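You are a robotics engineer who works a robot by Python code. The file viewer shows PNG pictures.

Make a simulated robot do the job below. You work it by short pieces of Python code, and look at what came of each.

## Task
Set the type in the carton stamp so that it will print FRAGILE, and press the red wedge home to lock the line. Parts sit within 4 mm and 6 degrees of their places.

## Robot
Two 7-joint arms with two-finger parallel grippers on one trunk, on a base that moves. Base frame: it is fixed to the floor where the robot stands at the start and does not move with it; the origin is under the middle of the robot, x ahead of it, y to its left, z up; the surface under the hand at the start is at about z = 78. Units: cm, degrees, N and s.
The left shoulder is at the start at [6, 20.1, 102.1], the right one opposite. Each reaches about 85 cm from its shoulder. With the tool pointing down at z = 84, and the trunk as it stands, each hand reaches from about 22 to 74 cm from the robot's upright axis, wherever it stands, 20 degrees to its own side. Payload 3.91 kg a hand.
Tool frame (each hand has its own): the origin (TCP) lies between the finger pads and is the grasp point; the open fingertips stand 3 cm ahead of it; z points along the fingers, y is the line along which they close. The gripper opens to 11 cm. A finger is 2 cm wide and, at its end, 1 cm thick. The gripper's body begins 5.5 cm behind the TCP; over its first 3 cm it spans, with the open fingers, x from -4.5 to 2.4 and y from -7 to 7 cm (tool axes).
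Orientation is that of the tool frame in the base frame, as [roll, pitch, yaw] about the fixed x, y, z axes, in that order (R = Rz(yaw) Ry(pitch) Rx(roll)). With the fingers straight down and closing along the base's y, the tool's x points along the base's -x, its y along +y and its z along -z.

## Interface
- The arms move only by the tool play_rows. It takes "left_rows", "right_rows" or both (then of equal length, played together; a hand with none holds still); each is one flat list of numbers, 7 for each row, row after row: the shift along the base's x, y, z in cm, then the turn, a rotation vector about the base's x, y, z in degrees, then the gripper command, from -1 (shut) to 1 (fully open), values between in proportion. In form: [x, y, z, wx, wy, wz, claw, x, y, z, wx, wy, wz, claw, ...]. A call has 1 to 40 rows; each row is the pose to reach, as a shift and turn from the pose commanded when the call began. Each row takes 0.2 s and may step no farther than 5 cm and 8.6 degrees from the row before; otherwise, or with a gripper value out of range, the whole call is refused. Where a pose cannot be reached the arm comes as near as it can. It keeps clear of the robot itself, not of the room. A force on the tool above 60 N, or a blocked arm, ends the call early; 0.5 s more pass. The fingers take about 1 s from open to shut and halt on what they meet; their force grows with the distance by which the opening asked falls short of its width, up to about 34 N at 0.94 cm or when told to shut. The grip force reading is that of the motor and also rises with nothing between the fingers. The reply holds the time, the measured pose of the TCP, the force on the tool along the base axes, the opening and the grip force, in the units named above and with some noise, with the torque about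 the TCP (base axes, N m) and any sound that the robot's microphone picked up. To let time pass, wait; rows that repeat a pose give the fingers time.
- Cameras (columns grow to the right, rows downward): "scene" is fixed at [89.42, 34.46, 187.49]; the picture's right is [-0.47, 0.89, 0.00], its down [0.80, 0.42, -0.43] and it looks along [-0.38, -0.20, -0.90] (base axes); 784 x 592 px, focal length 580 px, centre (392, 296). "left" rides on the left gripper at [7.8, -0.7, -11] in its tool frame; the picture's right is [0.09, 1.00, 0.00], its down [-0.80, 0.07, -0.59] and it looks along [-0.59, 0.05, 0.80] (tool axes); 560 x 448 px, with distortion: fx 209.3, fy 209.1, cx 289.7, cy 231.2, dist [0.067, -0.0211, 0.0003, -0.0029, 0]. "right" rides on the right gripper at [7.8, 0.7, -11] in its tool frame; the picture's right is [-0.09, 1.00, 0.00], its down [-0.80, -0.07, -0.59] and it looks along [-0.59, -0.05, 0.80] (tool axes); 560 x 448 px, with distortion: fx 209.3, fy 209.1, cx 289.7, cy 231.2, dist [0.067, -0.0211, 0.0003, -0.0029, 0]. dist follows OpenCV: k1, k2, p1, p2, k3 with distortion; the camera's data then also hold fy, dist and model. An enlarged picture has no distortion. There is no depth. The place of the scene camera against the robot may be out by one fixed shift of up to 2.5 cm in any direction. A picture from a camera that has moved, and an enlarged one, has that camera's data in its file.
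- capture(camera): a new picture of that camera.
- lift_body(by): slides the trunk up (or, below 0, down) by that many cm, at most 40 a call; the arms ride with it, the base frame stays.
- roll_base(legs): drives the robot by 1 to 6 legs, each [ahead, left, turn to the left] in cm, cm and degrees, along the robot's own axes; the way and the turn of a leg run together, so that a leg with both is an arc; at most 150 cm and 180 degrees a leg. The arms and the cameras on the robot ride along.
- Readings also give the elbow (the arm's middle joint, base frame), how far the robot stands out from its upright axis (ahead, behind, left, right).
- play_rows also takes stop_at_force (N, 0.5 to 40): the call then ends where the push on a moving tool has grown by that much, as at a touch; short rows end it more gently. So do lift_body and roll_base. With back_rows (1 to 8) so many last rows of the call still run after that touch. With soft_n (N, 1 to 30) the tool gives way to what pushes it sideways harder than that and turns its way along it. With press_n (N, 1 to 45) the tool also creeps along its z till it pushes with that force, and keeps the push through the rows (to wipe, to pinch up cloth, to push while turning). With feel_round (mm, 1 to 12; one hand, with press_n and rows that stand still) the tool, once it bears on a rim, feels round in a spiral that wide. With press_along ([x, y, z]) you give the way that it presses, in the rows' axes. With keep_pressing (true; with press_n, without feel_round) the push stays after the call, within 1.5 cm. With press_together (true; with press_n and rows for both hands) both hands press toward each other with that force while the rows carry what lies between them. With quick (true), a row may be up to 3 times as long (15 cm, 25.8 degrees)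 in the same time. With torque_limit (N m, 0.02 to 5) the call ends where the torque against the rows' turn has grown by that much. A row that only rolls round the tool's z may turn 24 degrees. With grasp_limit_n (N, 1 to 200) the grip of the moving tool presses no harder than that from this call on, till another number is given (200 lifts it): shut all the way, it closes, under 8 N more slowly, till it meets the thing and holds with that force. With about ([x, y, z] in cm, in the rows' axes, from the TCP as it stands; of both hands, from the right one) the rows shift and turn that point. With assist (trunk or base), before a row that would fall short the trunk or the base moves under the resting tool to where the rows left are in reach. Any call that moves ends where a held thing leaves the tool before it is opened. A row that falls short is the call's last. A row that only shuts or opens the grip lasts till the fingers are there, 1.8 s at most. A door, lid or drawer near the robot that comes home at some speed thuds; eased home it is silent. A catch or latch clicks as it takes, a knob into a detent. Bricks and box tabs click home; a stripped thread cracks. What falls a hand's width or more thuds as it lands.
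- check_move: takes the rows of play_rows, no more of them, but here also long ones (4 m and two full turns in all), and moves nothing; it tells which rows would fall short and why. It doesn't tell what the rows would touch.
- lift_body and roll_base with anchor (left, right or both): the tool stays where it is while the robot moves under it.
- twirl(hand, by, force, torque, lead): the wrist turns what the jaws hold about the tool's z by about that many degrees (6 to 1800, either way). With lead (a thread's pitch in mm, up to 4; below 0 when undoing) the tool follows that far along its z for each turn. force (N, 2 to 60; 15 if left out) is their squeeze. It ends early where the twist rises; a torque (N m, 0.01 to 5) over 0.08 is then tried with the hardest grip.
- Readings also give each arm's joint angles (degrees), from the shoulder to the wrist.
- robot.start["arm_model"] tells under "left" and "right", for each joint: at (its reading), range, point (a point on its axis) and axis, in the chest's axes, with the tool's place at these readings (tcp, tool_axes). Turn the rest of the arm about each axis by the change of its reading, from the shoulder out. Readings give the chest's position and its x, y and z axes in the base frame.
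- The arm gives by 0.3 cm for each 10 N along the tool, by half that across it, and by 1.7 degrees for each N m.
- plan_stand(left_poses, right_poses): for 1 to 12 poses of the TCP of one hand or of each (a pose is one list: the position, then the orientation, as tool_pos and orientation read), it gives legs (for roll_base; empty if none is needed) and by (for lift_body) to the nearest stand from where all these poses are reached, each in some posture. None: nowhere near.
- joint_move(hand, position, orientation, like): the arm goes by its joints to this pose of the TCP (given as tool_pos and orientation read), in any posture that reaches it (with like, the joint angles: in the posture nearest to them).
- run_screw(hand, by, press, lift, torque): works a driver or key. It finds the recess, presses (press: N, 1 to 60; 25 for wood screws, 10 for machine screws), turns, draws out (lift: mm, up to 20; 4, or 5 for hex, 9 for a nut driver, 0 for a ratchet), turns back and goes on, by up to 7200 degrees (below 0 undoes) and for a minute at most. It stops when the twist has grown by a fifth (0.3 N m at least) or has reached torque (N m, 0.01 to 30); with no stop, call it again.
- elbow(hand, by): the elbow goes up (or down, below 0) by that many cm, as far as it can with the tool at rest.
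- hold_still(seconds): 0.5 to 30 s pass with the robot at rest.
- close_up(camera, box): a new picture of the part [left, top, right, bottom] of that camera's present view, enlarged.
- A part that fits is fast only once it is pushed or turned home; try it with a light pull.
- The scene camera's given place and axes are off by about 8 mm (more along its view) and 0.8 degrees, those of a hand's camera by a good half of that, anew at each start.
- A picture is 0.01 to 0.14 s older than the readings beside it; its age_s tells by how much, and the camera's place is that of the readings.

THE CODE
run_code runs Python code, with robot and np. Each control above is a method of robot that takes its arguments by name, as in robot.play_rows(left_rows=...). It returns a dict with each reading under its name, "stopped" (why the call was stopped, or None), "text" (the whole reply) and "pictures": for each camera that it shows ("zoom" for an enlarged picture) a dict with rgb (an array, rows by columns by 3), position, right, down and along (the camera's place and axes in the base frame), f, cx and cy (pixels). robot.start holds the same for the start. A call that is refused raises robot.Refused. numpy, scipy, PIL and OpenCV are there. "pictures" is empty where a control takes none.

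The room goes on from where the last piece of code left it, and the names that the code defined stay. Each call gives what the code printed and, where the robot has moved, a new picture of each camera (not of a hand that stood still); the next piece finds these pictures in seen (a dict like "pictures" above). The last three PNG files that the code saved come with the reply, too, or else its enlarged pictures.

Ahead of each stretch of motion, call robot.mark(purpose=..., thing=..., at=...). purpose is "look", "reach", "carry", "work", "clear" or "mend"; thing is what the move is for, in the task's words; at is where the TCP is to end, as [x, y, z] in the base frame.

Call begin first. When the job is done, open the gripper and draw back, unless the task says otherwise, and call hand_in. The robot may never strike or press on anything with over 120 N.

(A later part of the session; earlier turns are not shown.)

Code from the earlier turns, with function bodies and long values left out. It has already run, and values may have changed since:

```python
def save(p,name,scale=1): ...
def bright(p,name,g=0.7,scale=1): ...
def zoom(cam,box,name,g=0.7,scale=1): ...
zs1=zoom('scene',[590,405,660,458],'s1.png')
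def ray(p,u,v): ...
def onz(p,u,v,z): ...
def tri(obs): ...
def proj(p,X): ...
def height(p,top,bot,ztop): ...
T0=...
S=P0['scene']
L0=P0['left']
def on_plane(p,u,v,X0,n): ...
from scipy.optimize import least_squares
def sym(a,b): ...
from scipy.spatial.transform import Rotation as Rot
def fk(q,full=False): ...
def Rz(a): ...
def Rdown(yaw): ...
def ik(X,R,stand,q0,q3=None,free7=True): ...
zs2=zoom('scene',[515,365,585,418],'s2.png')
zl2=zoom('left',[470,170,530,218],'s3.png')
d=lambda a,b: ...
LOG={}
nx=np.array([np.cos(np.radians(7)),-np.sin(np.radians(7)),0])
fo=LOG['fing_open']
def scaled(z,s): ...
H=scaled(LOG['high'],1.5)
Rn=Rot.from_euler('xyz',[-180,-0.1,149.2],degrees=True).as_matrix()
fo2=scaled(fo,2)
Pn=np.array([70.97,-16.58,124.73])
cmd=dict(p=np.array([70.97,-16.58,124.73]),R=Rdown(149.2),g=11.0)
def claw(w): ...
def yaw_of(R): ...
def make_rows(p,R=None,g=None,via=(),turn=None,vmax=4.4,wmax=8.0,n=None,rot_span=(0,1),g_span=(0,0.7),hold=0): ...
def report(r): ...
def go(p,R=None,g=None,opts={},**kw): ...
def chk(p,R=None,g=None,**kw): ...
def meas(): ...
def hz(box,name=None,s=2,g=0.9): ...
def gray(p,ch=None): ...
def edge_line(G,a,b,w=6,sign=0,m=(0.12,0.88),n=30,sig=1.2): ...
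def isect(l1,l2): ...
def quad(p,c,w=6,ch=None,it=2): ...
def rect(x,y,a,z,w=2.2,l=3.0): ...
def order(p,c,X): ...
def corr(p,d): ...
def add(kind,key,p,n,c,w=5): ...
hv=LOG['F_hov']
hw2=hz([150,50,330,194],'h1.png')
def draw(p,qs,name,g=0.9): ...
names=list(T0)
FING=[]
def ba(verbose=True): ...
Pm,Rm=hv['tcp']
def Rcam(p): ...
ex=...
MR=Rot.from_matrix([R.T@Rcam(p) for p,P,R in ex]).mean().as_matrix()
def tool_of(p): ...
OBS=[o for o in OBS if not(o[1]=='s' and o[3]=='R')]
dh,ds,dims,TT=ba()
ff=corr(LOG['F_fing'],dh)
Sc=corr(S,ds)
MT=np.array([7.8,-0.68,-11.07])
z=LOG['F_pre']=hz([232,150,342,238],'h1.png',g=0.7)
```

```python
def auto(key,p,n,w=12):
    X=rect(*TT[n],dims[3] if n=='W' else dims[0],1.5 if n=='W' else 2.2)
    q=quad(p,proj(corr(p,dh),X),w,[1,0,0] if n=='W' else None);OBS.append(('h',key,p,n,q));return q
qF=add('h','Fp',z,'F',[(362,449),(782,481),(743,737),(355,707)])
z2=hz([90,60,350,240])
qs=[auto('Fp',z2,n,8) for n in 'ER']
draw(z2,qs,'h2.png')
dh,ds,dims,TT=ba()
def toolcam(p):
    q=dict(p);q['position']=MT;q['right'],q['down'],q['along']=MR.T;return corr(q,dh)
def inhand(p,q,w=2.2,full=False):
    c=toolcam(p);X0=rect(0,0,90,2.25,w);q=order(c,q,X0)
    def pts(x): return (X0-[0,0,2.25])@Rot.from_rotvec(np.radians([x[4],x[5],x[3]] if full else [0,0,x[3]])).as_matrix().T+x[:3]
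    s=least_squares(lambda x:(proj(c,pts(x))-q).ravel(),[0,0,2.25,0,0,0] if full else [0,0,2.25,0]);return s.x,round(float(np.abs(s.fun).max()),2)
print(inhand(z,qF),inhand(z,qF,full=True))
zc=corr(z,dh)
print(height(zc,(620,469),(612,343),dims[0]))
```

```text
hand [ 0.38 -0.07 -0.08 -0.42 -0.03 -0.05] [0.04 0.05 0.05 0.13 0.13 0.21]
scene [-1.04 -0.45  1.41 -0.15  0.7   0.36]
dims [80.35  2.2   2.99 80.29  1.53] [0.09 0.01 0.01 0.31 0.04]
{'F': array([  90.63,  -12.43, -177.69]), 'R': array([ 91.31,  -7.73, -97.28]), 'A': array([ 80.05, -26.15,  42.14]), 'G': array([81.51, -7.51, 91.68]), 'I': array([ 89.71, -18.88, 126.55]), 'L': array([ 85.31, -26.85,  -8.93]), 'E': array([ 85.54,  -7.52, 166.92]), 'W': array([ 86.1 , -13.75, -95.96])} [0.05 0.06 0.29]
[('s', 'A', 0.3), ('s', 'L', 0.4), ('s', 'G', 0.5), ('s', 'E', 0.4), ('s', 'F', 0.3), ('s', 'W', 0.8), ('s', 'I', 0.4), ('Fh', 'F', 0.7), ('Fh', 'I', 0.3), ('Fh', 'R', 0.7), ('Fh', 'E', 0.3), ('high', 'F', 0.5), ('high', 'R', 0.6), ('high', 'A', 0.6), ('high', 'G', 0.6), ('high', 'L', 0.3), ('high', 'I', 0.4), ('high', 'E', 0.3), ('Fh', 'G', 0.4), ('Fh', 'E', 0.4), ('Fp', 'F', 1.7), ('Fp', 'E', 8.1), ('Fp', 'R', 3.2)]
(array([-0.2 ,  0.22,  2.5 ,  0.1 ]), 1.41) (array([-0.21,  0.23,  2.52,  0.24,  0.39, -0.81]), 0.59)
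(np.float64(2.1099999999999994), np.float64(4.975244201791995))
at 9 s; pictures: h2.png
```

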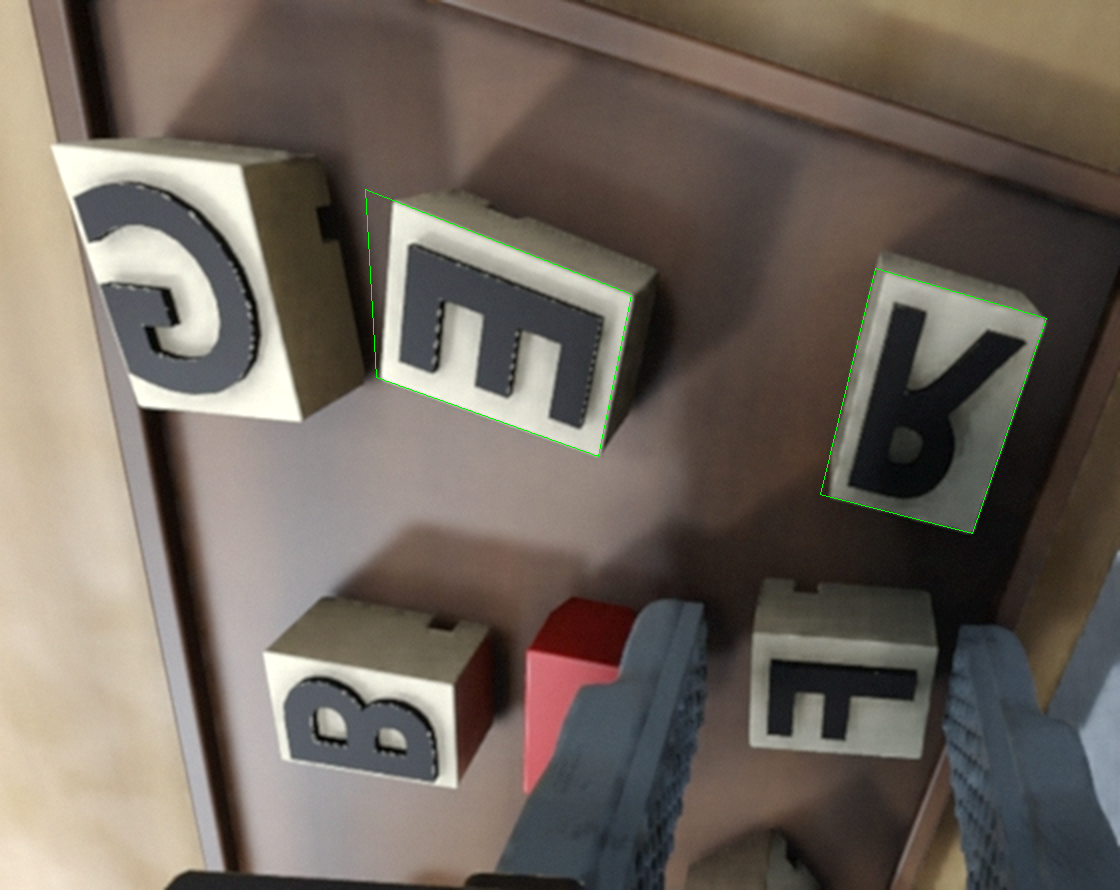

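```python
OBS=[o for o in OBS if not(o[1]=='Fp' and o[3] in 'ER')]
add('h','Fp',z2,'E',[(393,202),(632,295),(600,456),(381,379)],4)
add('h','Fp',z2,'G',[(53,145),(243,166),(302,421),(141,408)],4)
import inspect
SIGP,SIGR=0.1,0.1
def ba(verbose=True):
    keys=sorted({o[1] for o in OBS if o[0]=='h'})
    def un(x): return x[:6],x[6:12],x[12:17],x[17:41].reshape(8,3),x[41:].reshape(-1,6)
    def f(x,det=False):
        dh,ds,(z,w,l,zw_,ww),T,E=un(x);res=[];out=[]
        for kind,key,p,n,q in OBS:
            c=corr(p,ds) if kind=='s' else corr(p,dh+E[keys.index(key)])
            X=rect(*T[names.index(n)],zw_ if n=='W' else z,ww if n=='W' else w,l)
            e=(proj(c,X)-q).ravel();res.append(e/1.0);out.append((key,n,round(float(np.sqrt((e**2).mean())),1)))
        for p,Xw,uv,sg in FING:
            res.append((proj(corr(p,dh),Xw)[0]-uv)/sg)
        res+=[dh[:3]/0.3,dh[3:]/0.3,ds[:3]/2,ds[3:]/1,(E[:,:3]/SIGP).ravel(),(E[:,3:]/SIGR).ravel(),[(zw_-z)/0.3,(l-3)/0.01,(w-2.2)/0.01]]
        return out if det else np.concatenate(res)
    x0=np.r_[np.zeros(12),80.3,2.2,3,80.3,1.5,np.array([T0[n] for n in names]).ravel(),np.zeros(6*len(keys))]
    s=least_squares(f,x0,loss='soft_l1',f_scale=2);sd=np.sqrt(np.diag(np.linalg.inv(s.jac.T@s.jac)))
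    dh,ds,dims,T,E=un(s.x)
    if verbose:
        print('hand',dh,sd[:6]);print('scene',ds);print('dims',dims,sd[12:17]);print(dict(zip(names,T)),sd[17:20]);print([o for o in f(s.x,True) if o[2]>0.9]);print(dict(zip(keys,E)))
    return dh,ds,dims,dict(zip(names,T))
FING.clear()
for p,w,pts in [(hv,4.83,[(1,-1,324,477),(1,1,736,513),(-1,1,711,652)]),(fo2,11.0,[(1,-1,277,295),(1,1,831,340),(-1,-1,290,381),(-1,1,804,419)]),(z,4.21,[(1,-1,251,382),(1,1,834,431),(-1,1,795,660)])]:
    P,R=tool_of(p)
    for x,sy,u,v in pts: FING.append((p,P+R@[x,sy*w/2,3],np.array([u,v]),np.array([2,5])))
dh,ds,dims,TT=ba()
ih=inhand(z,qF)[0];print(ih)
def grip(p=None,n=2,f=25):
    p=cmd['p'] if p is None else np.array(p,float);d=p-cmd['p']
    rows=[*d,0,0,0,claw(cmd['g'])] if np.linalg.norm(d)>0.01 else []
    rows+=[*d,0,0,0,-1]
    r=robot.play_rows(left_rows=[float(x) for x in rows],grasp_limit_n=f);cmd.update(p=p,g=0);report(r);return r
tgt=cmd['p']+cmd['R']@(ih[:3]-[0,0,2.22])
robot.mark(purpose='reach',thing='type F',at=[float(x) for x in tgt])
r=grip(tgt)
z=LOG['F_held']=hz([232,150,342,238],'h1.png',g=0.7)
print(tgt,tool_of(z)[0])
```

```text
hand [ 0.37  0.05 -0.04 -0.27 -0.04  0.07] [0.04 0.04 0.04 0.12 0.14 0.18]
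scene [-1.23 -0.45  1.32 -0.18  0.8   0.45]
dims [80.3   2.2   3.   80.19  1.54] [0.09 0.01 0.01 0.31 0.03]
{'F': array([  90.65,  -12.52, -177.84]), 'R': array([ 91.36,  -7.81, -97.39]), 'A': array([ 80.03, -26.22,  42.02]), 'G': array([81.53, -7.57, 91.52]), 'I': array([ 89.71, -18.96, 126.41]), 'L': array([ 85.29, -26.93,  -9.05]), 'E': array([ 85.56,  -7.59, 166.82]), 'W': array([ 86.11, -13.85, -96.09])} [0.07 0.07 0.24]
[]
{'Fh': array([ 0.09, -0.02,  0.04, -0.02,  0.02, -0.  ]), 'Fp': array([-0.04, -0.01, -0.07,  0.  ,  0.04,  0.03]), 'high': array([-0.05, -0.01, -0.  , -0.  , -0.06, -0.02])}
[-0.28  0.22  2.49  0.23]
t 10.8 stopped None pos [90.54, -12.51, 82.61] ori [-179.7, -0.2, 92.3] F [0.3, 1.0, -0.4] T [0.01, -0.01, -0.02] open 2.9 grip 20.6 q [10.6, 62.6, -2.6, 72.7, -25.7, 43.6, -50.0] chest [27.48, -7.63, 113.19]
    left joints allow a turn about the tool's z of: [140.0, -270.0]
[ 90.68 -12.69  82.43] [ 90.43 -12.56  82.5 ]
at 11 s; pictures: scene, left, h1.png
```

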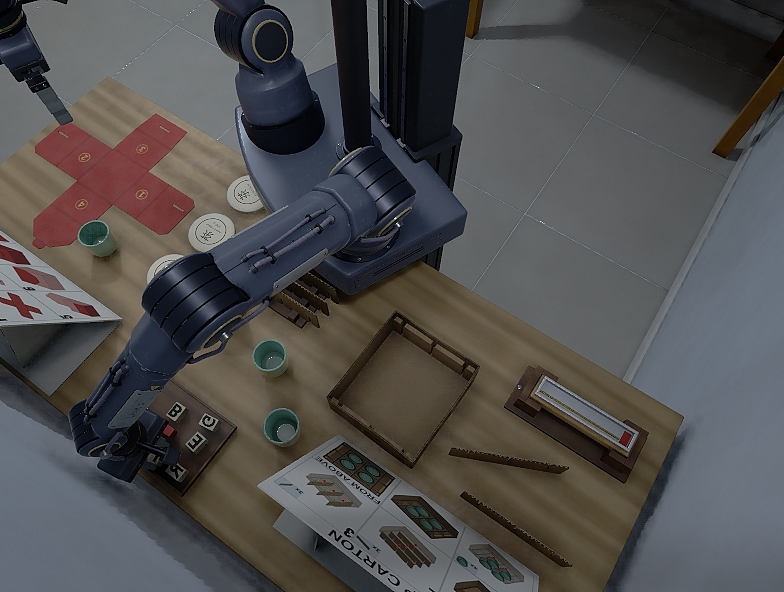

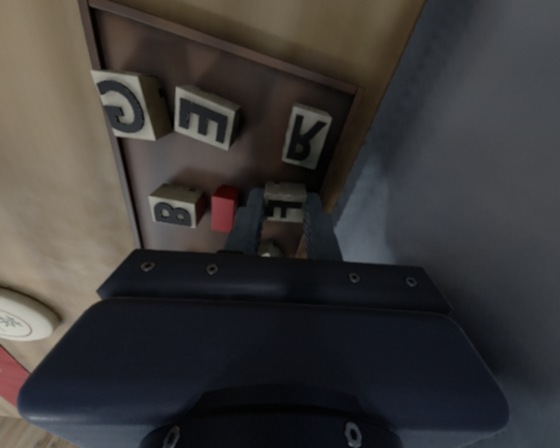

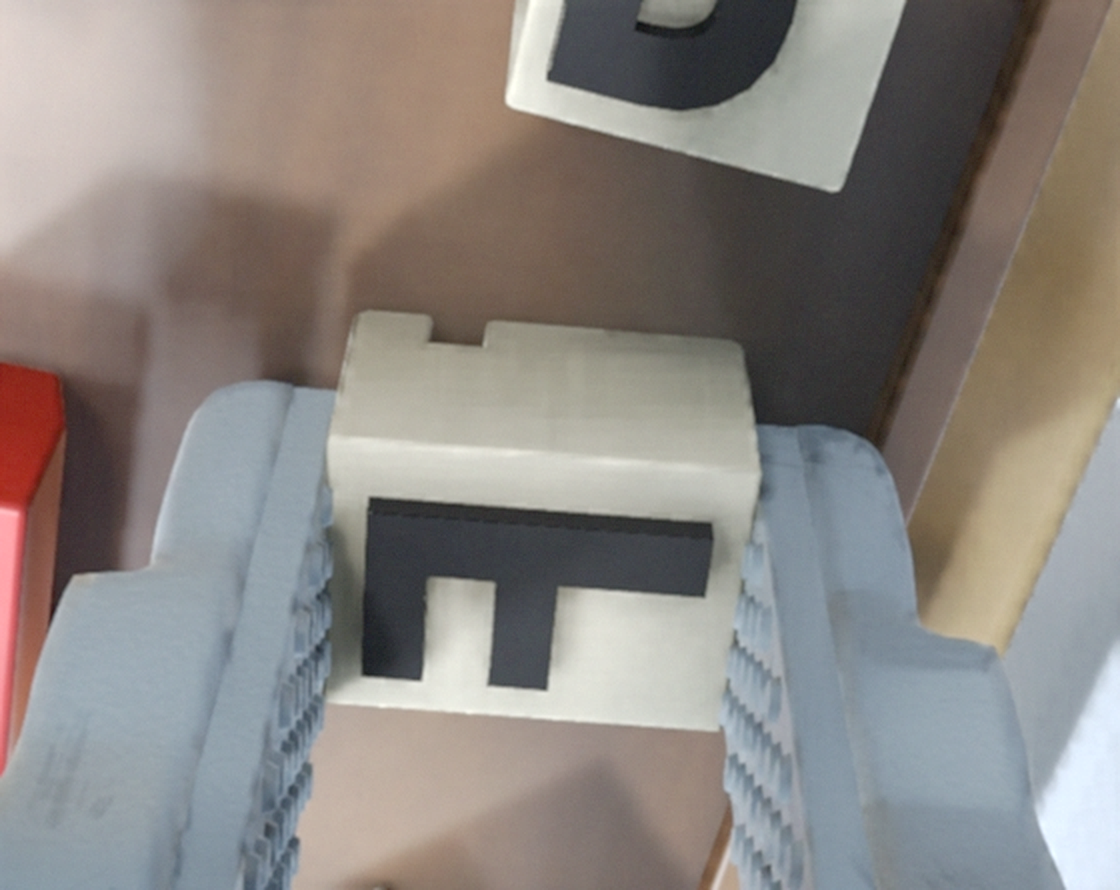

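```python
kw=dict(via=[[90.2,-12.2,94],[69,14,97],[50,44,96.5]],turn=170,rot_span=(0.05,0.95),wmax=8.4)
tg=[48.3,46.3,92]
c=chk(tg,Rdown(-96.8),**kw)
if 'every row is in reach' in c['text']:
    robot.mark(purpose='carry',thing='type F',at=tg)
    r=go(tg,Rdown(-96.8),**kw)
    z=LOG['S1']=hz([190,100,380,252],'h1.png',g=0.9)
    print(tool_of(z)[0])
```

```text
25 rows: every row is in reach
t 16.2 stopped None pos [48.01, 46.48, 92.2] ori [179.7, -0.1, -96.9] F [-0.1, 0.5, 0.0] T [-0.01, -0.02, 0.0] open 2.9 grip 20.7 q [79.4, 30.1, -46.4, 103.9, 46.0, 44.8, -35.4] chest [27.33, -7.46, 113.14]
    left joints allow a turn about the tool's z of: [170.0, -220.0]
[48.11 46.48 91.99]
at 16 s; pictures: scene, left, h1.png
```

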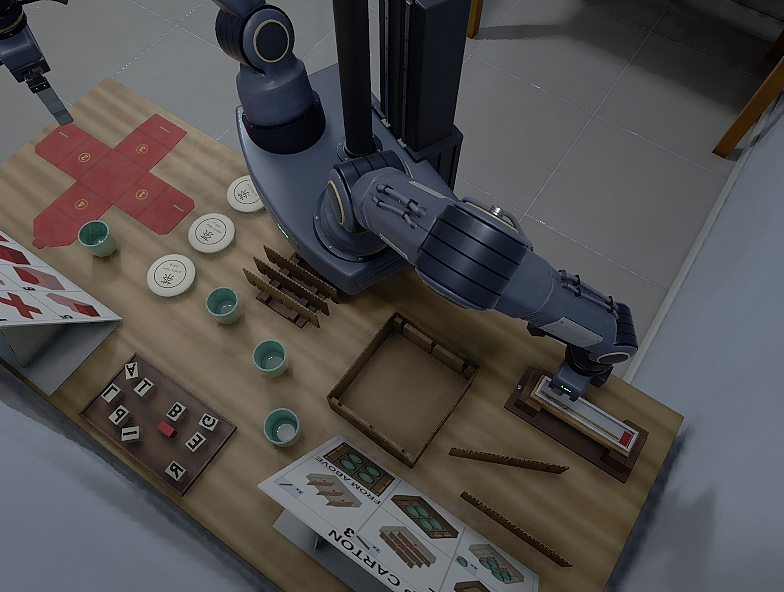

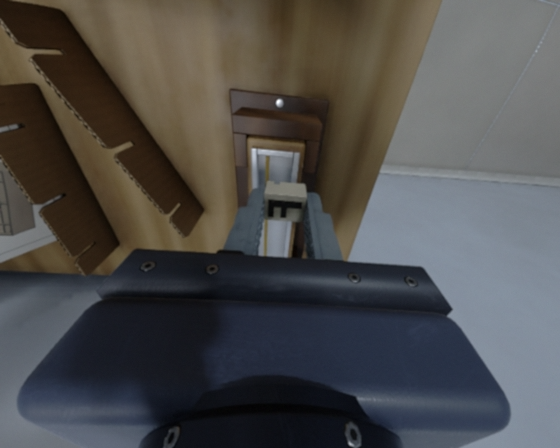

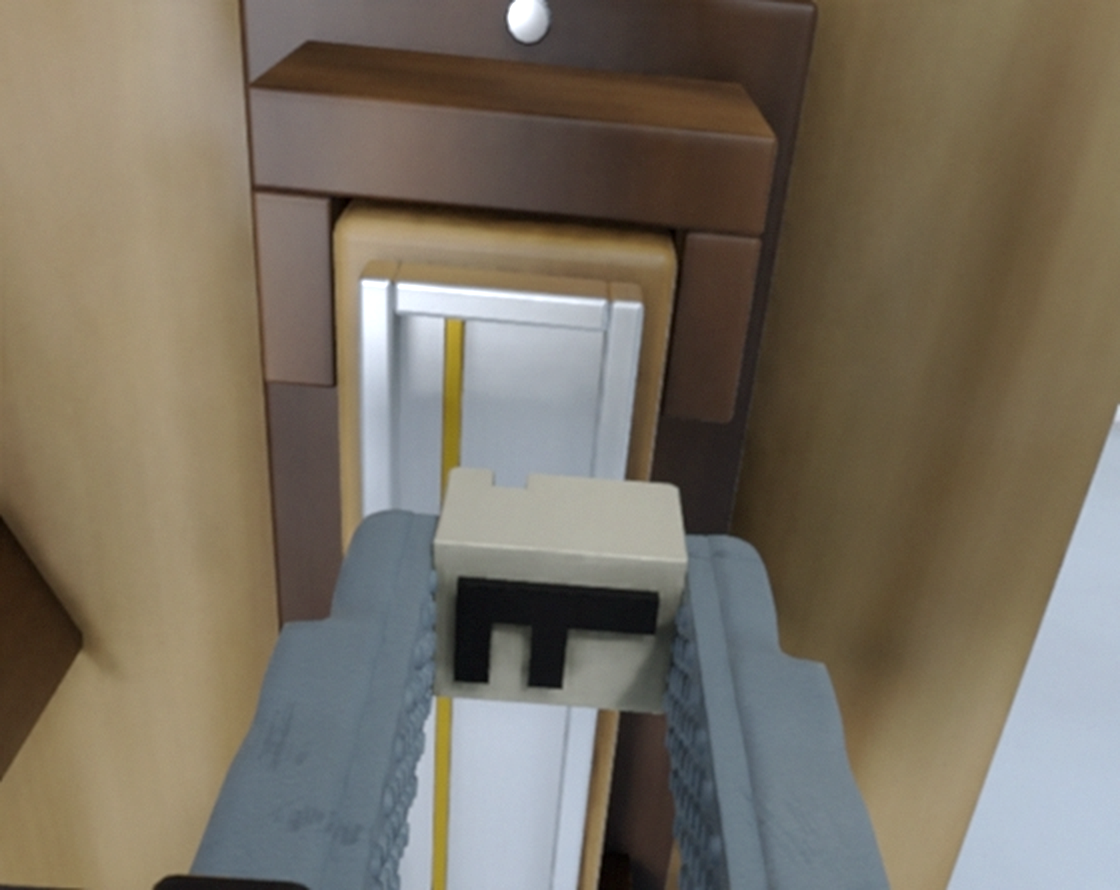

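```python
S1=LOG['S1'];c1=corr(S1,dh);s2=corr(zs2,ds);s1=corr(zs1,ds)
pairs=dict(oL=((360,279),(228,319)),oR=((644,302),(340,122)),blkL=((250,87),(42,371)),blkR=((777,137),(259,3)),sideL=((266,381),(277,519)),sideR=((733,423),(490,143)),pin=((528,20),(55,245)),sideL2=((334,386),(305,462)))
XX={}
for k,(a,b) in pairs.items():
    XX[k],e=tri([(c1,*a),(s2,*b)]);print(k,XX[k],e)
for a,b in [('oL','oR'),('blkL','blkR'),('sideL','sideR')]:
    zz=(XX[a][2]+XX[b][2])/2
    ws=np.linalg.norm(onz(s2,*pairs[a][1],zz)-onz(s2,*pairs[b][1],zz));wh=np.linalg.norm(onz(c1,*pairs[a][0],zz)-onz(c1,*pairs[b][0],zz))
    print(a,zz,ws,wh,'z by scale',c1['position'][2]-(c1['position'][2]-zz)*ws/wh)
print([onz(s2,340,122,84.5),onz(s2,228,319,84.5),onz(s1,546,308,84.5),onz(s1,437,525,84.5)])
z=LOG['S1b']=hz([225,135,335,223],'h1.png',g=1.2)
z=LOG['S1c']=hz([225,175,335,263],'h2.png',g=1.2)
zsc=zoom('scene',[515,355,615,430],'h3.png')
```

```text
oL [50.81 43.55 84.76] [0.062, 0.062]
oR [46.79 44.02 84.65] [0.081, 0.081]
blkL [52.33 41.34 82.89] [0.061, 0.061]
blkR [44.74 42.25 82.87] [0.061, 0.061]
sideL [52.89 45.61 82.93] [0.035, 0.035]
sideR [45.26 46.55 82.93] [0.084, 0.084]
pin [48.47 41.1  78.15] [0.065, 0.065]
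sideL2 [51.79 45.7  82.95] [0.058, 0.058]
oL 84.70581466985927 3.9750355025344026 4.06683919620795 z by scale 85.12212948260603
blkL 82.88210403574342 7.628815080008559 7.667772942660895 z by scale 82.98507088994793
sideL 82.92908318648719 7.635972600846377 7.734765827814943 z by scale 83.18733516540227
[array([46.77, 43.97, 84.5 ]), array([50.73, 43.51, 84.5 ]), array([49.04, 62.27, 84.5 ]), array([53.08, 61.73, 84.5 ])]
at 16 s; pictures: h1.png, h2.png, h3.png
```

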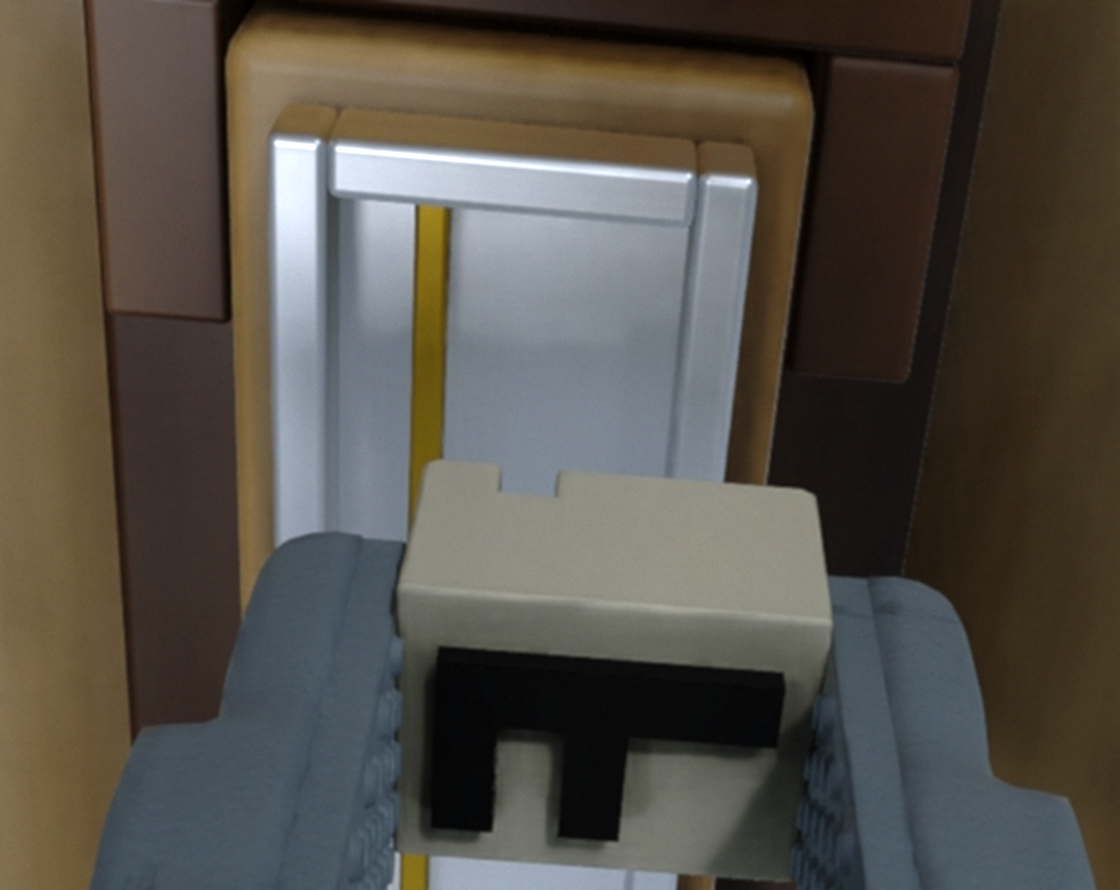

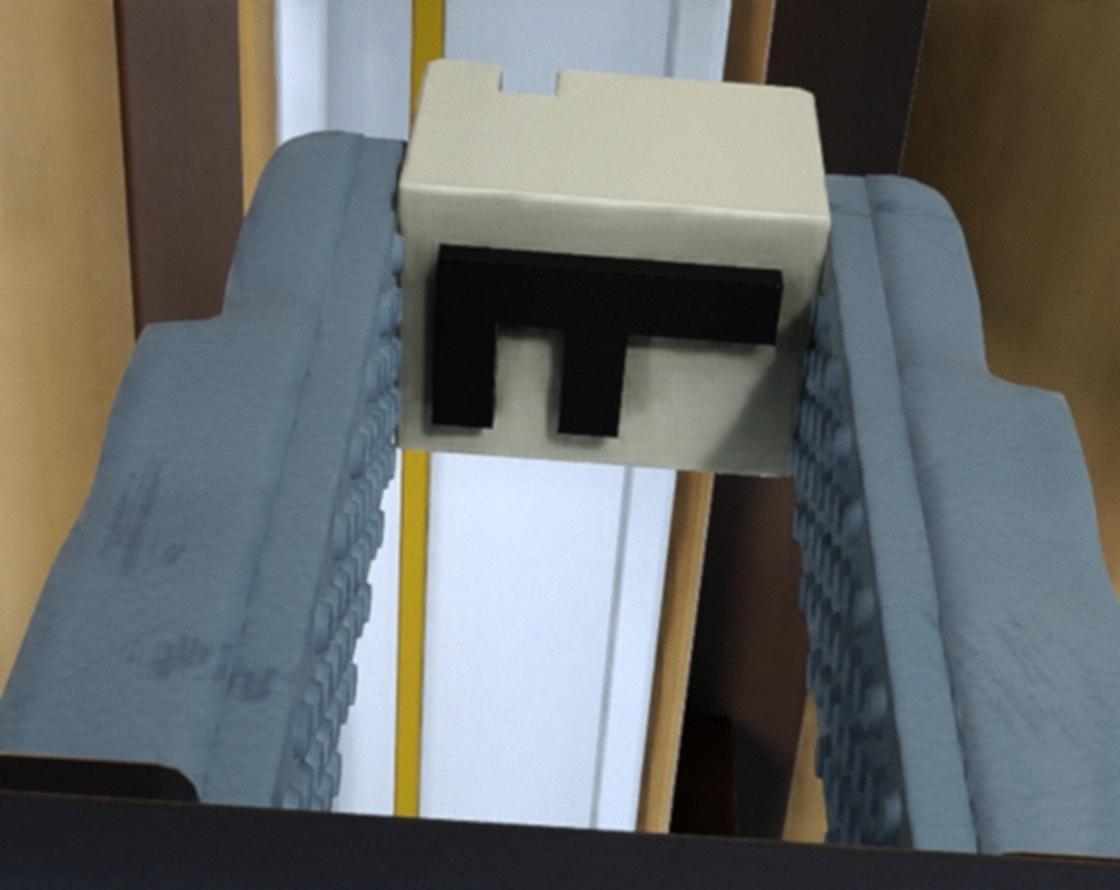

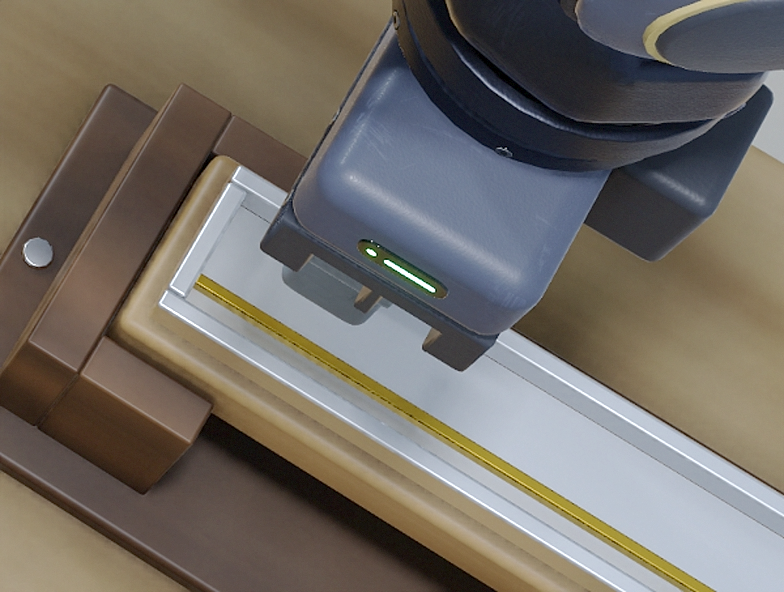

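```python
Sb=LOG['S1b'];Sc_=LOG['S1c'];cb=corr(Sb,dh);cc=corr(Sc_,dh)
Gb=gray(Sb,[0,0,1]);Gc=gray(Sc_,[0,0,1])
oL=edge_line(Gb,(272,150),(275,530),5);oR=edge_line(Gb,(756,195),(726,475),5);oR2=edge_line(Gc,(674,480),(638,825),5)
rL=edge_line(Gb,(416,215),(409,500),5);rR=edge_line(Gb,(451,215),(443,455),5);rL2=edge_line(Gc,(402,460),(394,810),5);rR2=edge_line(Gc,(432,460),(418,810),5)
for zz in (84.8,85.0,85.2):
    A=[onz(cb,*p,zz) for p in oL];B=[onz(cb,*oR[0],zz),onz(cc,*oR2[1],zz)]
    Rr=[(onz(cb,*rL[0],zz-.75)+onz(cb,*rR[0],zz-.75))/2,(onz(cc,*rL2[1],zz-.75)+onz(cc,*rR2[1],zz-.75))/2]
    ang=lambda P:np.degrees(np.arctan2(*(P[1]-P[0])[[1,0]]))
    t=Rz(ang(Rr)-90)[:,0];s=Rz(ang(Rr))[:,0]
    print(zz,'ang',ang(A),ang(B),ang(Rr),'outer w',(A[0]-B[0])@t,'centre',(A[0]+B[0])@t/2,'rib',Rr[0]@t-(A[0]+B[0])@t/2,'rib w',(onz(cb,*rL[0],zz-.75)-onz(cb,*rR[0],zz-.75))@t,'inner w',(onz(cb,329,170,zz)-onz(cb,696,200,zz))@t,'end inner',onz(cb,510,212,zz),'outer',onz(cb,512,153,zz))
def held(p,w=2.2,ch=None,z0=2.25,x0=0,wd=25):
    "pose of the held block from its near top, far top and near bottom edges and side silhouettes"
    c=toolcam(p);G=gray(p,ch);out={}
    for k,(x,zz) in dict(nt=(w/2,0),ft=(-w/2,0),nb=(w/2,2.0)).items():
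        a,b=proj(c,[[x0+x,-0.3,z0+zz],[x0+x,1.3,z0+zz]]);out[k]=edge_line(G,a,b,wd,m=(0,1))
    return out
ct=toolcam(Sb)
q=np.array([(399,587),(832,620),(794,877),(397,848)],float)
print(inhand(Sb,q),inhand(Sb,q,full=True))
ih=inhand(Sb,q)[0]
for uv in [(499,465),(560,472),(500,491),(556,497),(700,481),(430,462),(812,494),(399,587),(832,620)]: print(uv,on_plane(ct,*uv,[ih[0]+1.1,0,0],[1,0,0]))
```

```text
84.8 ang 81.7085352250306 82.91872776922752 82.94436379366813 outer w 4.011474340184187 centre 42.9966678183322 rib 0.7489413516745813 rib w 0.3097443725161144 inner w 3.069369644488472 end inner [48.86 44.28 84.8 ] outer [48.81 43.8  84.8 ]
85.0 ang 81.70853522503056 82.91872776922752 82.94436379366812 outer w 3.967748423473768 centre 42.990332331467144 rib 0.7413471211386096 rib w 0.3065006819206696 inner w 3.035912867740841 end inner [48.84 44.22 85.  ] outer [48.79 43.74 85.  ]
85.2 ang 81.70853522503064 82.9187277692275 82.94436379366812 outer w 3.924022506763349 centre 42.9839968446021 rib 0.7337528906026307 rib w 0.3032569913252318 inner w 3.0024560909932108 end inner [48.83 44.16 85.2 ] outer [48.78 43.69 85.2 ]
(array([-0.13,  0.02,  2.37, -0.12]), 2.45) (array([-0.09,  0.02,  2.31, -0.31, -0.53,  1.65]), 0.22)
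(499, 465) [ 0.97 -0.93  4.52]
(560, 472) [ 0.97 -0.46  4.48]
(500, 491) [ 0.97 -0.89  4.04]
(556, 497) [ 0.97 -0.47  4.02]
(700, 481) [0.97 0.63 4.52]
(430, 462) [ 0.97 -1.46  4.47]
(812, 494) [0.97 1.51 4.45]
(399, 587) [ 0.97 -1.49  2.34]
(832, 620) [0.97 1.52 2.35]
at 16 s; pictures: none, as the robot has not moved
```

```python
sa=Rz(82.93)[:,0];ta=Rz(-7.07)[:,0]
for zr in (84.7,):
    O=(onz(s2,351,157,zr)+onz(s2,266,312,zr))/2;print(O)
    def st(X): return np.array([(X-O)@sa,(X-O)@ta]).round(2)
    print('outer',[st(onz(p,u,v,zr)) for p,u,v in [(s2,340,122),(s2,228,319),(s1,546,308),(s1,437,525)]])
    print('end wall top inner',st(onz(s1,503,318,zr)),st(onz(s1,424,484,zr)),'outer',st(onz(s1,531,335,zr)),st(onz(s1,449,497,zr)))
    for dz in (0.9,1.0):
        print(dz,'end wall base',st(onz(s1,482,329,zr-dz)),st(onz(s1,412,472,zr-dz)),'red',[st(onz(s1,u,v,zr-dz)) for u,v in [(388,286),(469,334),(403,468),(321,421)]],'rib end',st(onz(s1,331,374,zr-dz+.3)),st(onz(s1,323,389,zr-dz+.3)))
zs3=zoom('scene',[610,420,650,450],'h1.png',1.1)
zW=zoom('scene',[150,415,186,442],'h2.png',0.5)
```

```text
[48.88 44.16 84.7 ]
outer [array([-0.46, -1.98]), array([-0.42,  2.  ]), array([17.95, -1.98]), array([17.91,  2.09])]
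end wall top inner [17.45 -1.46] [17.48  1.62] outer [17.92 -1.46] [17.88  1.59]
0.9 end wall base [17.45 -1.49] [17.46  1.2 ] red [array([15.93, -1.28]), array([17.31, -1.3 ]), array([17.31,  1.23]), array([15.94,  1.28])] rib end [15.7   0.63] [15.69  0.92]
1.0 end wall base [17.47 -1.53] [17.48  1.17] red [array([15.96, -1.32]), array([17.34, -1.34]), array([17.34,  1.19]), array([15.96,  1.24])] rib end [15.72  0.59] [15.71  0.88]
at 16 s; pictures: h1.png, h2.png
```

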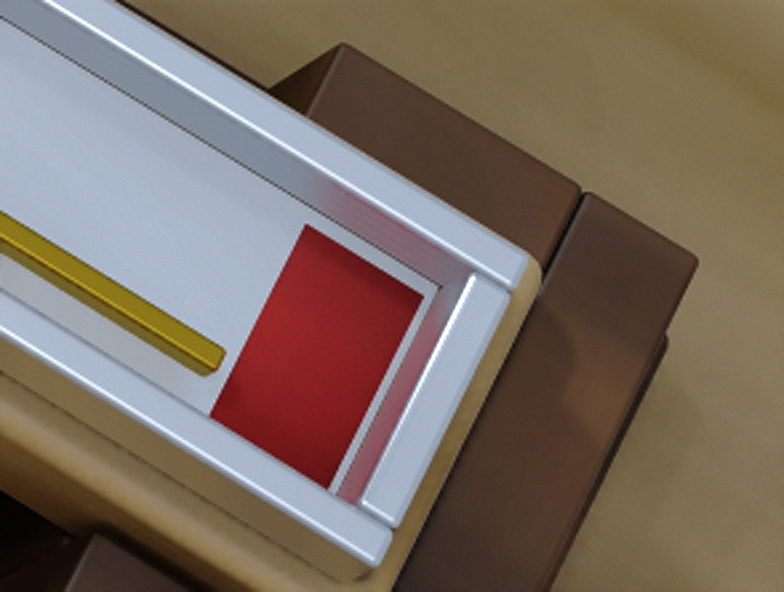

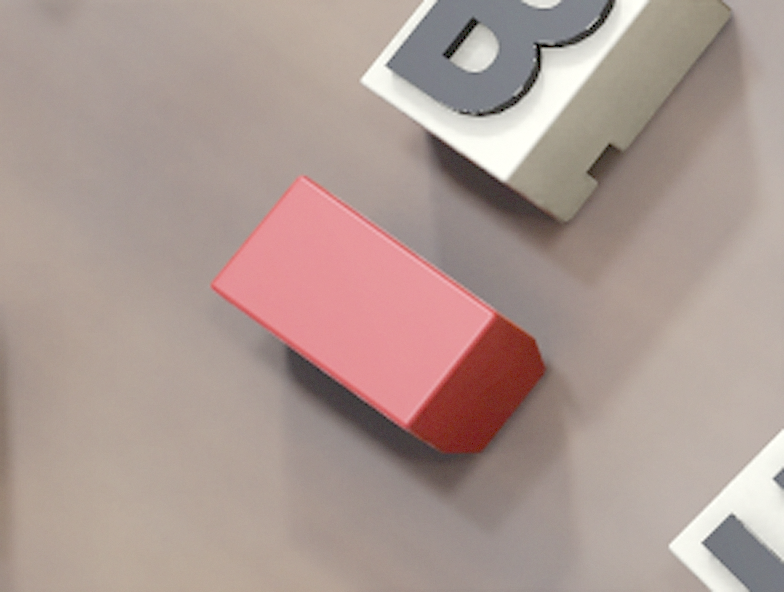

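```python
ZR=84.8;O=np.array([48.86,44.28,ZR]);O=O+ta*(42.997-O@Rz(82.944-90)[:,0]);print(O)
def slot(k): return 1.15+2.245*k
Pc=tool_of(Sb)[0];RS=Rdown(-97.0)
ihF=np.array([-0.11,0.015,2.34])
des=O+sa*(slot(0)+0.35)+[0,0,0.45]-RS@(ihF+[0,0,2.17])
tg=cmd['p']+des-Pc;print(des,tg)
robot.mark(purpose='carry',thing='type F',at=[float(x) for x in tg])
r=go(tg,RS,via=[tg+[0,0,1]],vmax=2)
z=LOG['F_pi']=hz([230,145,340,233],'h1.png',g=1.1);print(tool_of(z)[0])
```

```text
[48.81 44.29 84.8 ]
[48.99 45.66 89.76] [49.19 45.48 89.77]
t 17.3 stopped None pos [48.96, 45.51, 90.04] ori [179.7, -0.2, -97.0] F [0.0, -0.5, -0.5] T [-0.01, -0.03, 0.0] open 2.9 grip 20.4 q [79.1, 32.2, -44.0, 105.4, 48.7, 41.2, -36.3] chest [27.33, -7.46, 113.14]
    left joints allow a turn about the tool's z of: [180.0, -220.0]
[48.96 45.56 89.85]
at 17 s; pictures: scene, left, h1.png
```

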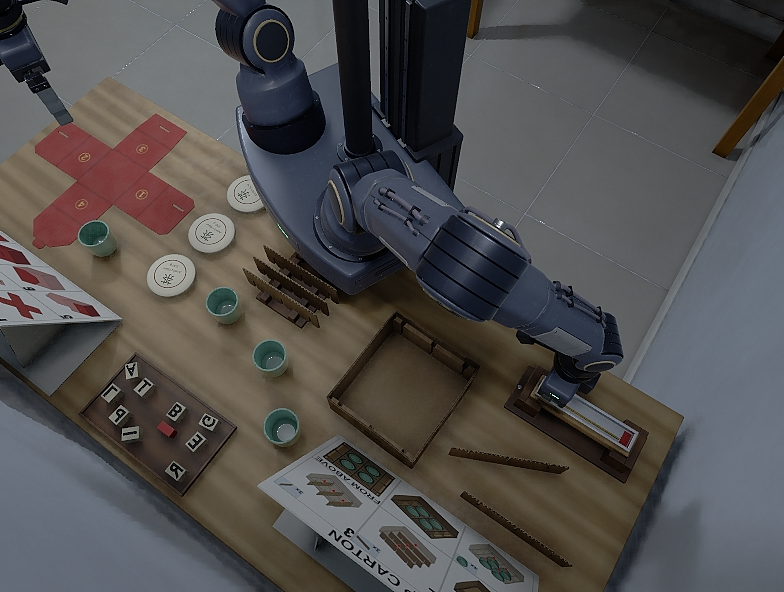

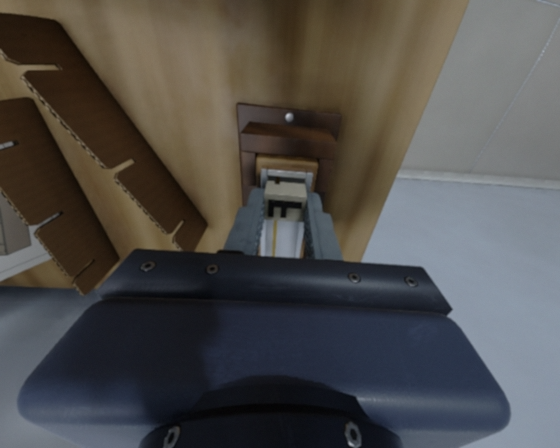

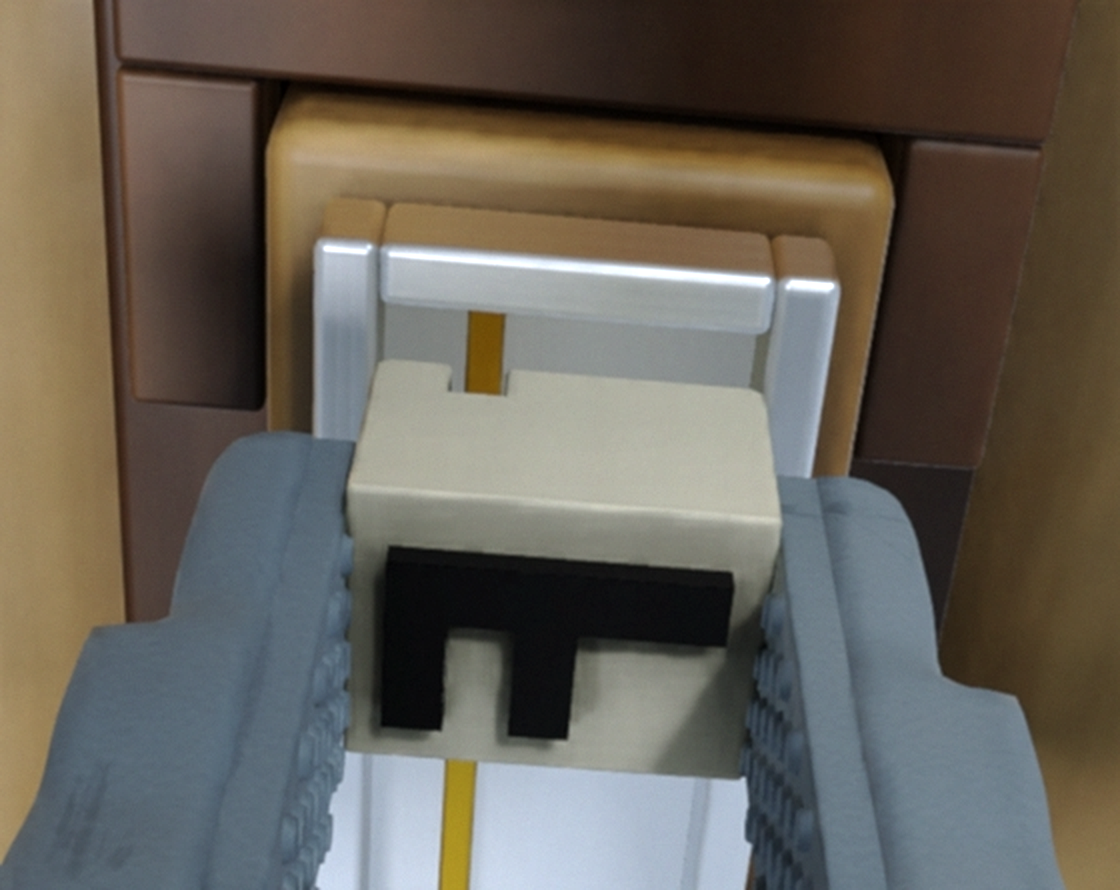

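```python
z=LOG['F_pi'];c=corr(z,dh);G=gray(z,[0,0,1]);P,R=tool_of(z)
def st(X): return np.array([(X-O)@sa,(X-O)@ta,X[2]-ZR]).round(3)
np.set_printoptions(precision=3)
oL=edge_line(G,(314,255),(313,430),5);oR=edge_line(G,(839,300),(813,470),5)
rL=edge_line(G,(469,316),(465,390),5);rR=edge_line(G,(505,318),(501,390),5);rL2=edge_line(G,(446,765),(440,885),5);rR2=edge_line(G,(476,765),(469,885),5)
for zz in (84.7,84.8,84.9):
    print(zz,[st(onz(c,*np.mean(l,0),zz)) for l in (oL,oR)],[st(onz(c,*np.mean(l,0),zz-.7))[1] for l in (rL,rR,rL2,rR2)],st(onz(c,570,320,zz)),st(onz(c,380,275,zz)),st(onz(c,775,303,zz)))
print('type bottom',st(P+R@(ihF+[0,0,2.17])))
print(tri([(c,136,402),(cb,108,312)]),tri([(c,974,467),(cb,908,381)]),tri([(c,380,245),(cb,329,142)]))
```

```text
84.7 [array([ 0.474,  2.013, -0.1  ]), array([ 0.488, -2.131, -0.1  ])] [np.float64(0.807), np.float64(0.504), np.float64(0.814), np.float64(0.512)] [ 0.113 -0.018 -0.1  ] [-0.129  1.498 -0.1  ] [-0.165 -1.627 -0.1  ]
84.8 [array([0.431, 2.003, 0.   ]), array([ 0.445, -2.115,  0.   ])] [np.float64(0.805), np.float64(0.503), np.float64(0.811), np.float64(0.511)] [ 0.072 -0.015  0.   ] [-0.168  1.491  0.   ] [-0.204 -1.614  0.   ]
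84.9 [array([0.389, 1.993, 0.1  ]), array([ 0.402, -2.1  ,  0.1  ])] [np.float64(0.802), np.float64(0.502), np.float64(0.808), np.float64(0.51)] [ 0.032 -0.013  0.1  ] [-0.208  1.484  0.1  ] [-0.242 -1.602  0.1  ]
type bottom [ 1.378 -0.039  0.542]
(array([52.558, 45.251, 84.067]), [0.034, 0.034]) (array([45.329, 46.289, 83.728]), [0.0, 0.0]) (array([50.194, 43.484, 85.413]), [0.025, 0.025])
at 17 s; pictures: none, as the robot has not moved
```

```python
def rows_to(pts,g=None):
    g=cmd['g'] if g is None else g
    return [float(x) for p in pts for x in [*p,0,0,0,claw(g)]]
def insert(thing,dt,ds_first,ds_end,depth,gap,f=6):
    pts=[];n=8
    fr=np.array([0.06,0.2,0.36,0.53,0.7,0.84,0.94,1.0])
    for a in fr:
        d=a*depth;b=np.clip((d-gap-0.15)/(depth-gap-0.3),0,1)
        pts.append(ta*dt+sa*(ds_first+(ds_end-ds_first)*b)+[0,0,-d])
    tg=cmd['p']+pts[-1]
    robot.mark(purpose='carry',thing=thing,at=[float(x) for x in tg])
    r=robot.play_rows(left_rows=rows_to(pts),stop_at_force=f);report(r)
    cmd['p']=tg if not r['stopped'] else np.array([tg[0],tg[1],r['left_tool_pos'][2]-0.1]);return r
r=insert('type F',-0.015,0,-0.17,1.45,0.46)
z=LOG['F_in']=hz([230,150,340,238],'h1.png',g=1.1);print(tool_of(z)[0],cmd['p'])
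```

```text
t 19.2 stopped None pos [48.8, 45.46, 88.54] ori [179.8, -0.2, -97.0] F [0.1, -2.0, 1.5] T [-0.04, -0.03, -0.02] open 2.9 grip 20.5 q [80.7, 34.0, -42.0, 105.3, 50.9, 39.8, -38.2] chest [27.33, -7.49, 113.15]
    left joints allow a turn about the tool's z of: [180.0, -220.0]
[48.922 45.441 88.442] [49.152 45.313 88.32 ]
at 19 s; pictures: scene, left, h1.png
```

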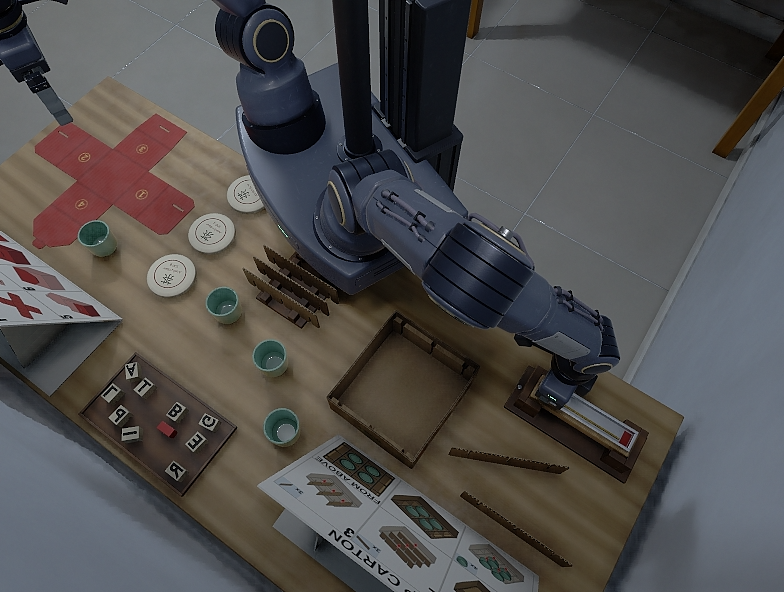

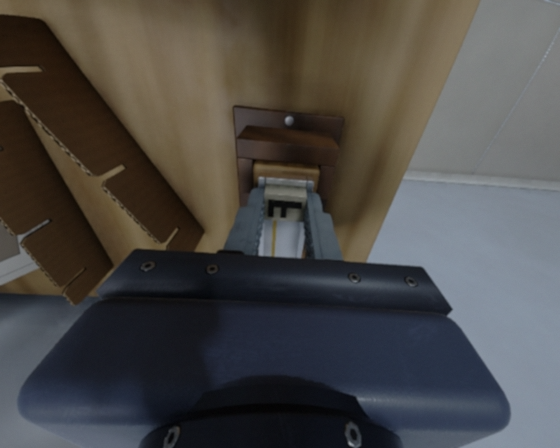

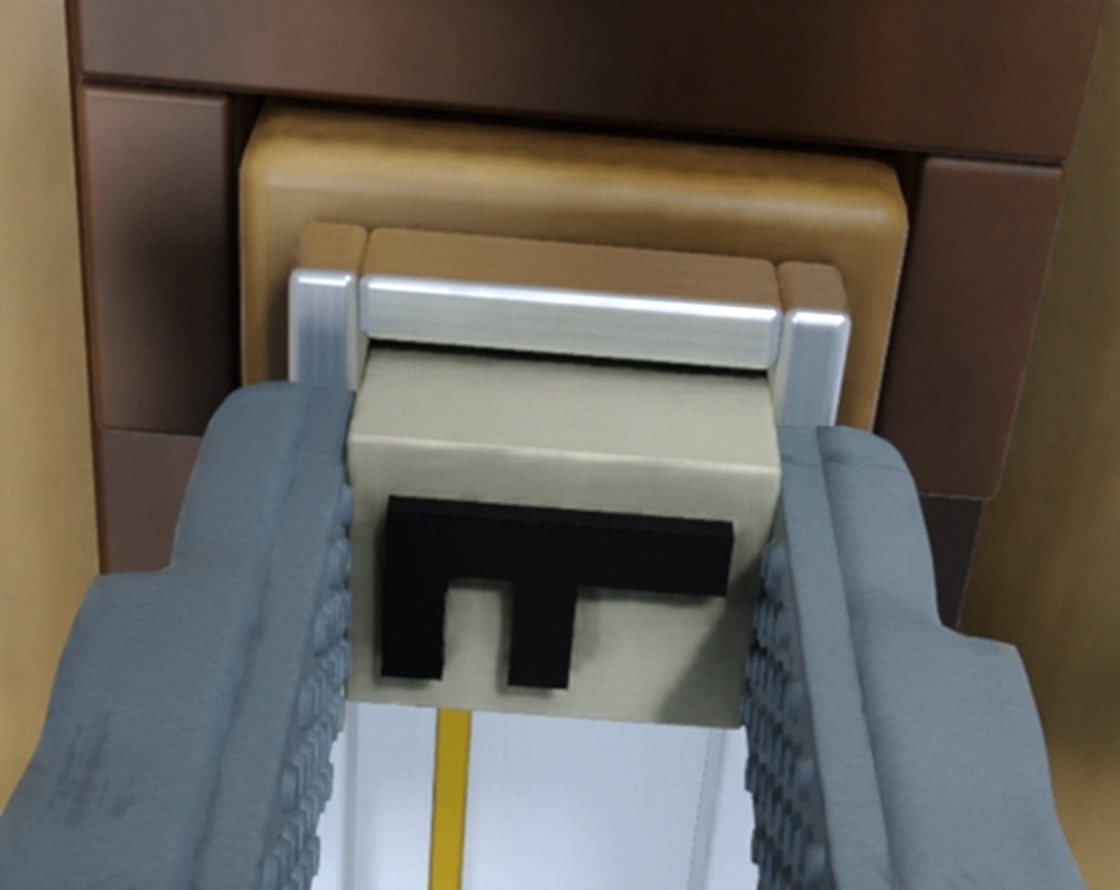

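```python
c=corr(z,dh);P,R=tool_of(z);print('gap',st(P+R@(ihF+[1.1,0,1.1])),st(onz(c,570,355,84.88)),st(onz(c,289,330,84.88)),st(onz(c,844,370,84.88)))
def release(thing,g=4.2,up=2.2):
    robot.mark(purpose='clear',thing=thing,at=[float(x) for x in cmd['p']+[0,0,up]])
    r=robot.play_rows(left_rows=rows_to([[0,0,0],[0,0,0.35],[0,0,up*0.55],[0,0,up]],g));cmd['p']=cmd['p']+[0,0,up];cmd['g']=g;report(r);return r
OFFT=np.array([0.03,-0.15,-0.1])
def to_tray(n,yaw,turn,thing,h=2.2,rot_span=(0.03,0.92),via=None,do=True,p=None):
    x,y,a=TT[n];tg=np.array([x,y,80.3+2.25+h])+OFFT if p is None else np.array(p);p0=cmd['p']
    kw=dict(via=via or [[p0[0]+1,p0[1]-2,96],[69,14,97],[tg[0]-0.6,tg[1]+0.5,94]],turn=turn,rot_span=rot_span,wmax=8.4)
    c=chk(tg,Rdown(yaw),**kw)
    if 'every row is in reach' in c['text'] and do:
        robot.mark(purpose='reach',thing=thing,at=[float(v) for v in tg])
        go(tg,Rdown(yaw),**kw)
        z=LOG[n+'_hov']=hz([222,135,352,239],'h1.png',g=0.8);print(tool_of(z)[0],cmd['p']);return z
r=release('type F')
LOG['F_set']=hz([230,135,340,223],'h2.png',g=1.0)
z=to_tray('R',172.6,-90,'type R')
zz=zoom('scene',[520,365,650,463],'h3.png')
```

```text
gap [ 0.161 -0.051  0.204] [ 0.002 -0.049  0.08 ] [-0.02   2.016  0.08 ] [-0.052 -2.084  0.08 ]
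t 20.8 stopped None pos [48.87, 45.56, 90.74] ori [179.8, -0.2, -97.0] F [-0.3, 0.0, 1.5] T [0.0, -0.01, -0.03] open 4.21 grip 0.1 q [79.0, 31.2, -44.6, 105.4, 47.5, 42.0, -35.7] chest [27.32, -7.48, 113.14]
    left joints allow a turn about the tool's z of: [170.0, -220.0]
20 rows: every row is in reach
t 25.2 stopped None pos [91.41, -7.76, 84.9] ori [-179.9, -0.1, 172.5] F [-0.1, 0.6, 0.1] T [-0.01, 0.02, -0.01] open 4.21 grip 0.0 q [4.8, 58.7, -19.8, 76.0, -3.5, 41.7, 11.2] chest [27.53, -7.66, 112.95]
    left joints allow a turn about the tool's z of: [210.0, -200.0]
[91.435 -7.855 84.886] [91.39  -7.956 84.65 ]
at 25 s; pictures: scene, left, h2.png, h1.png, h3.png
```

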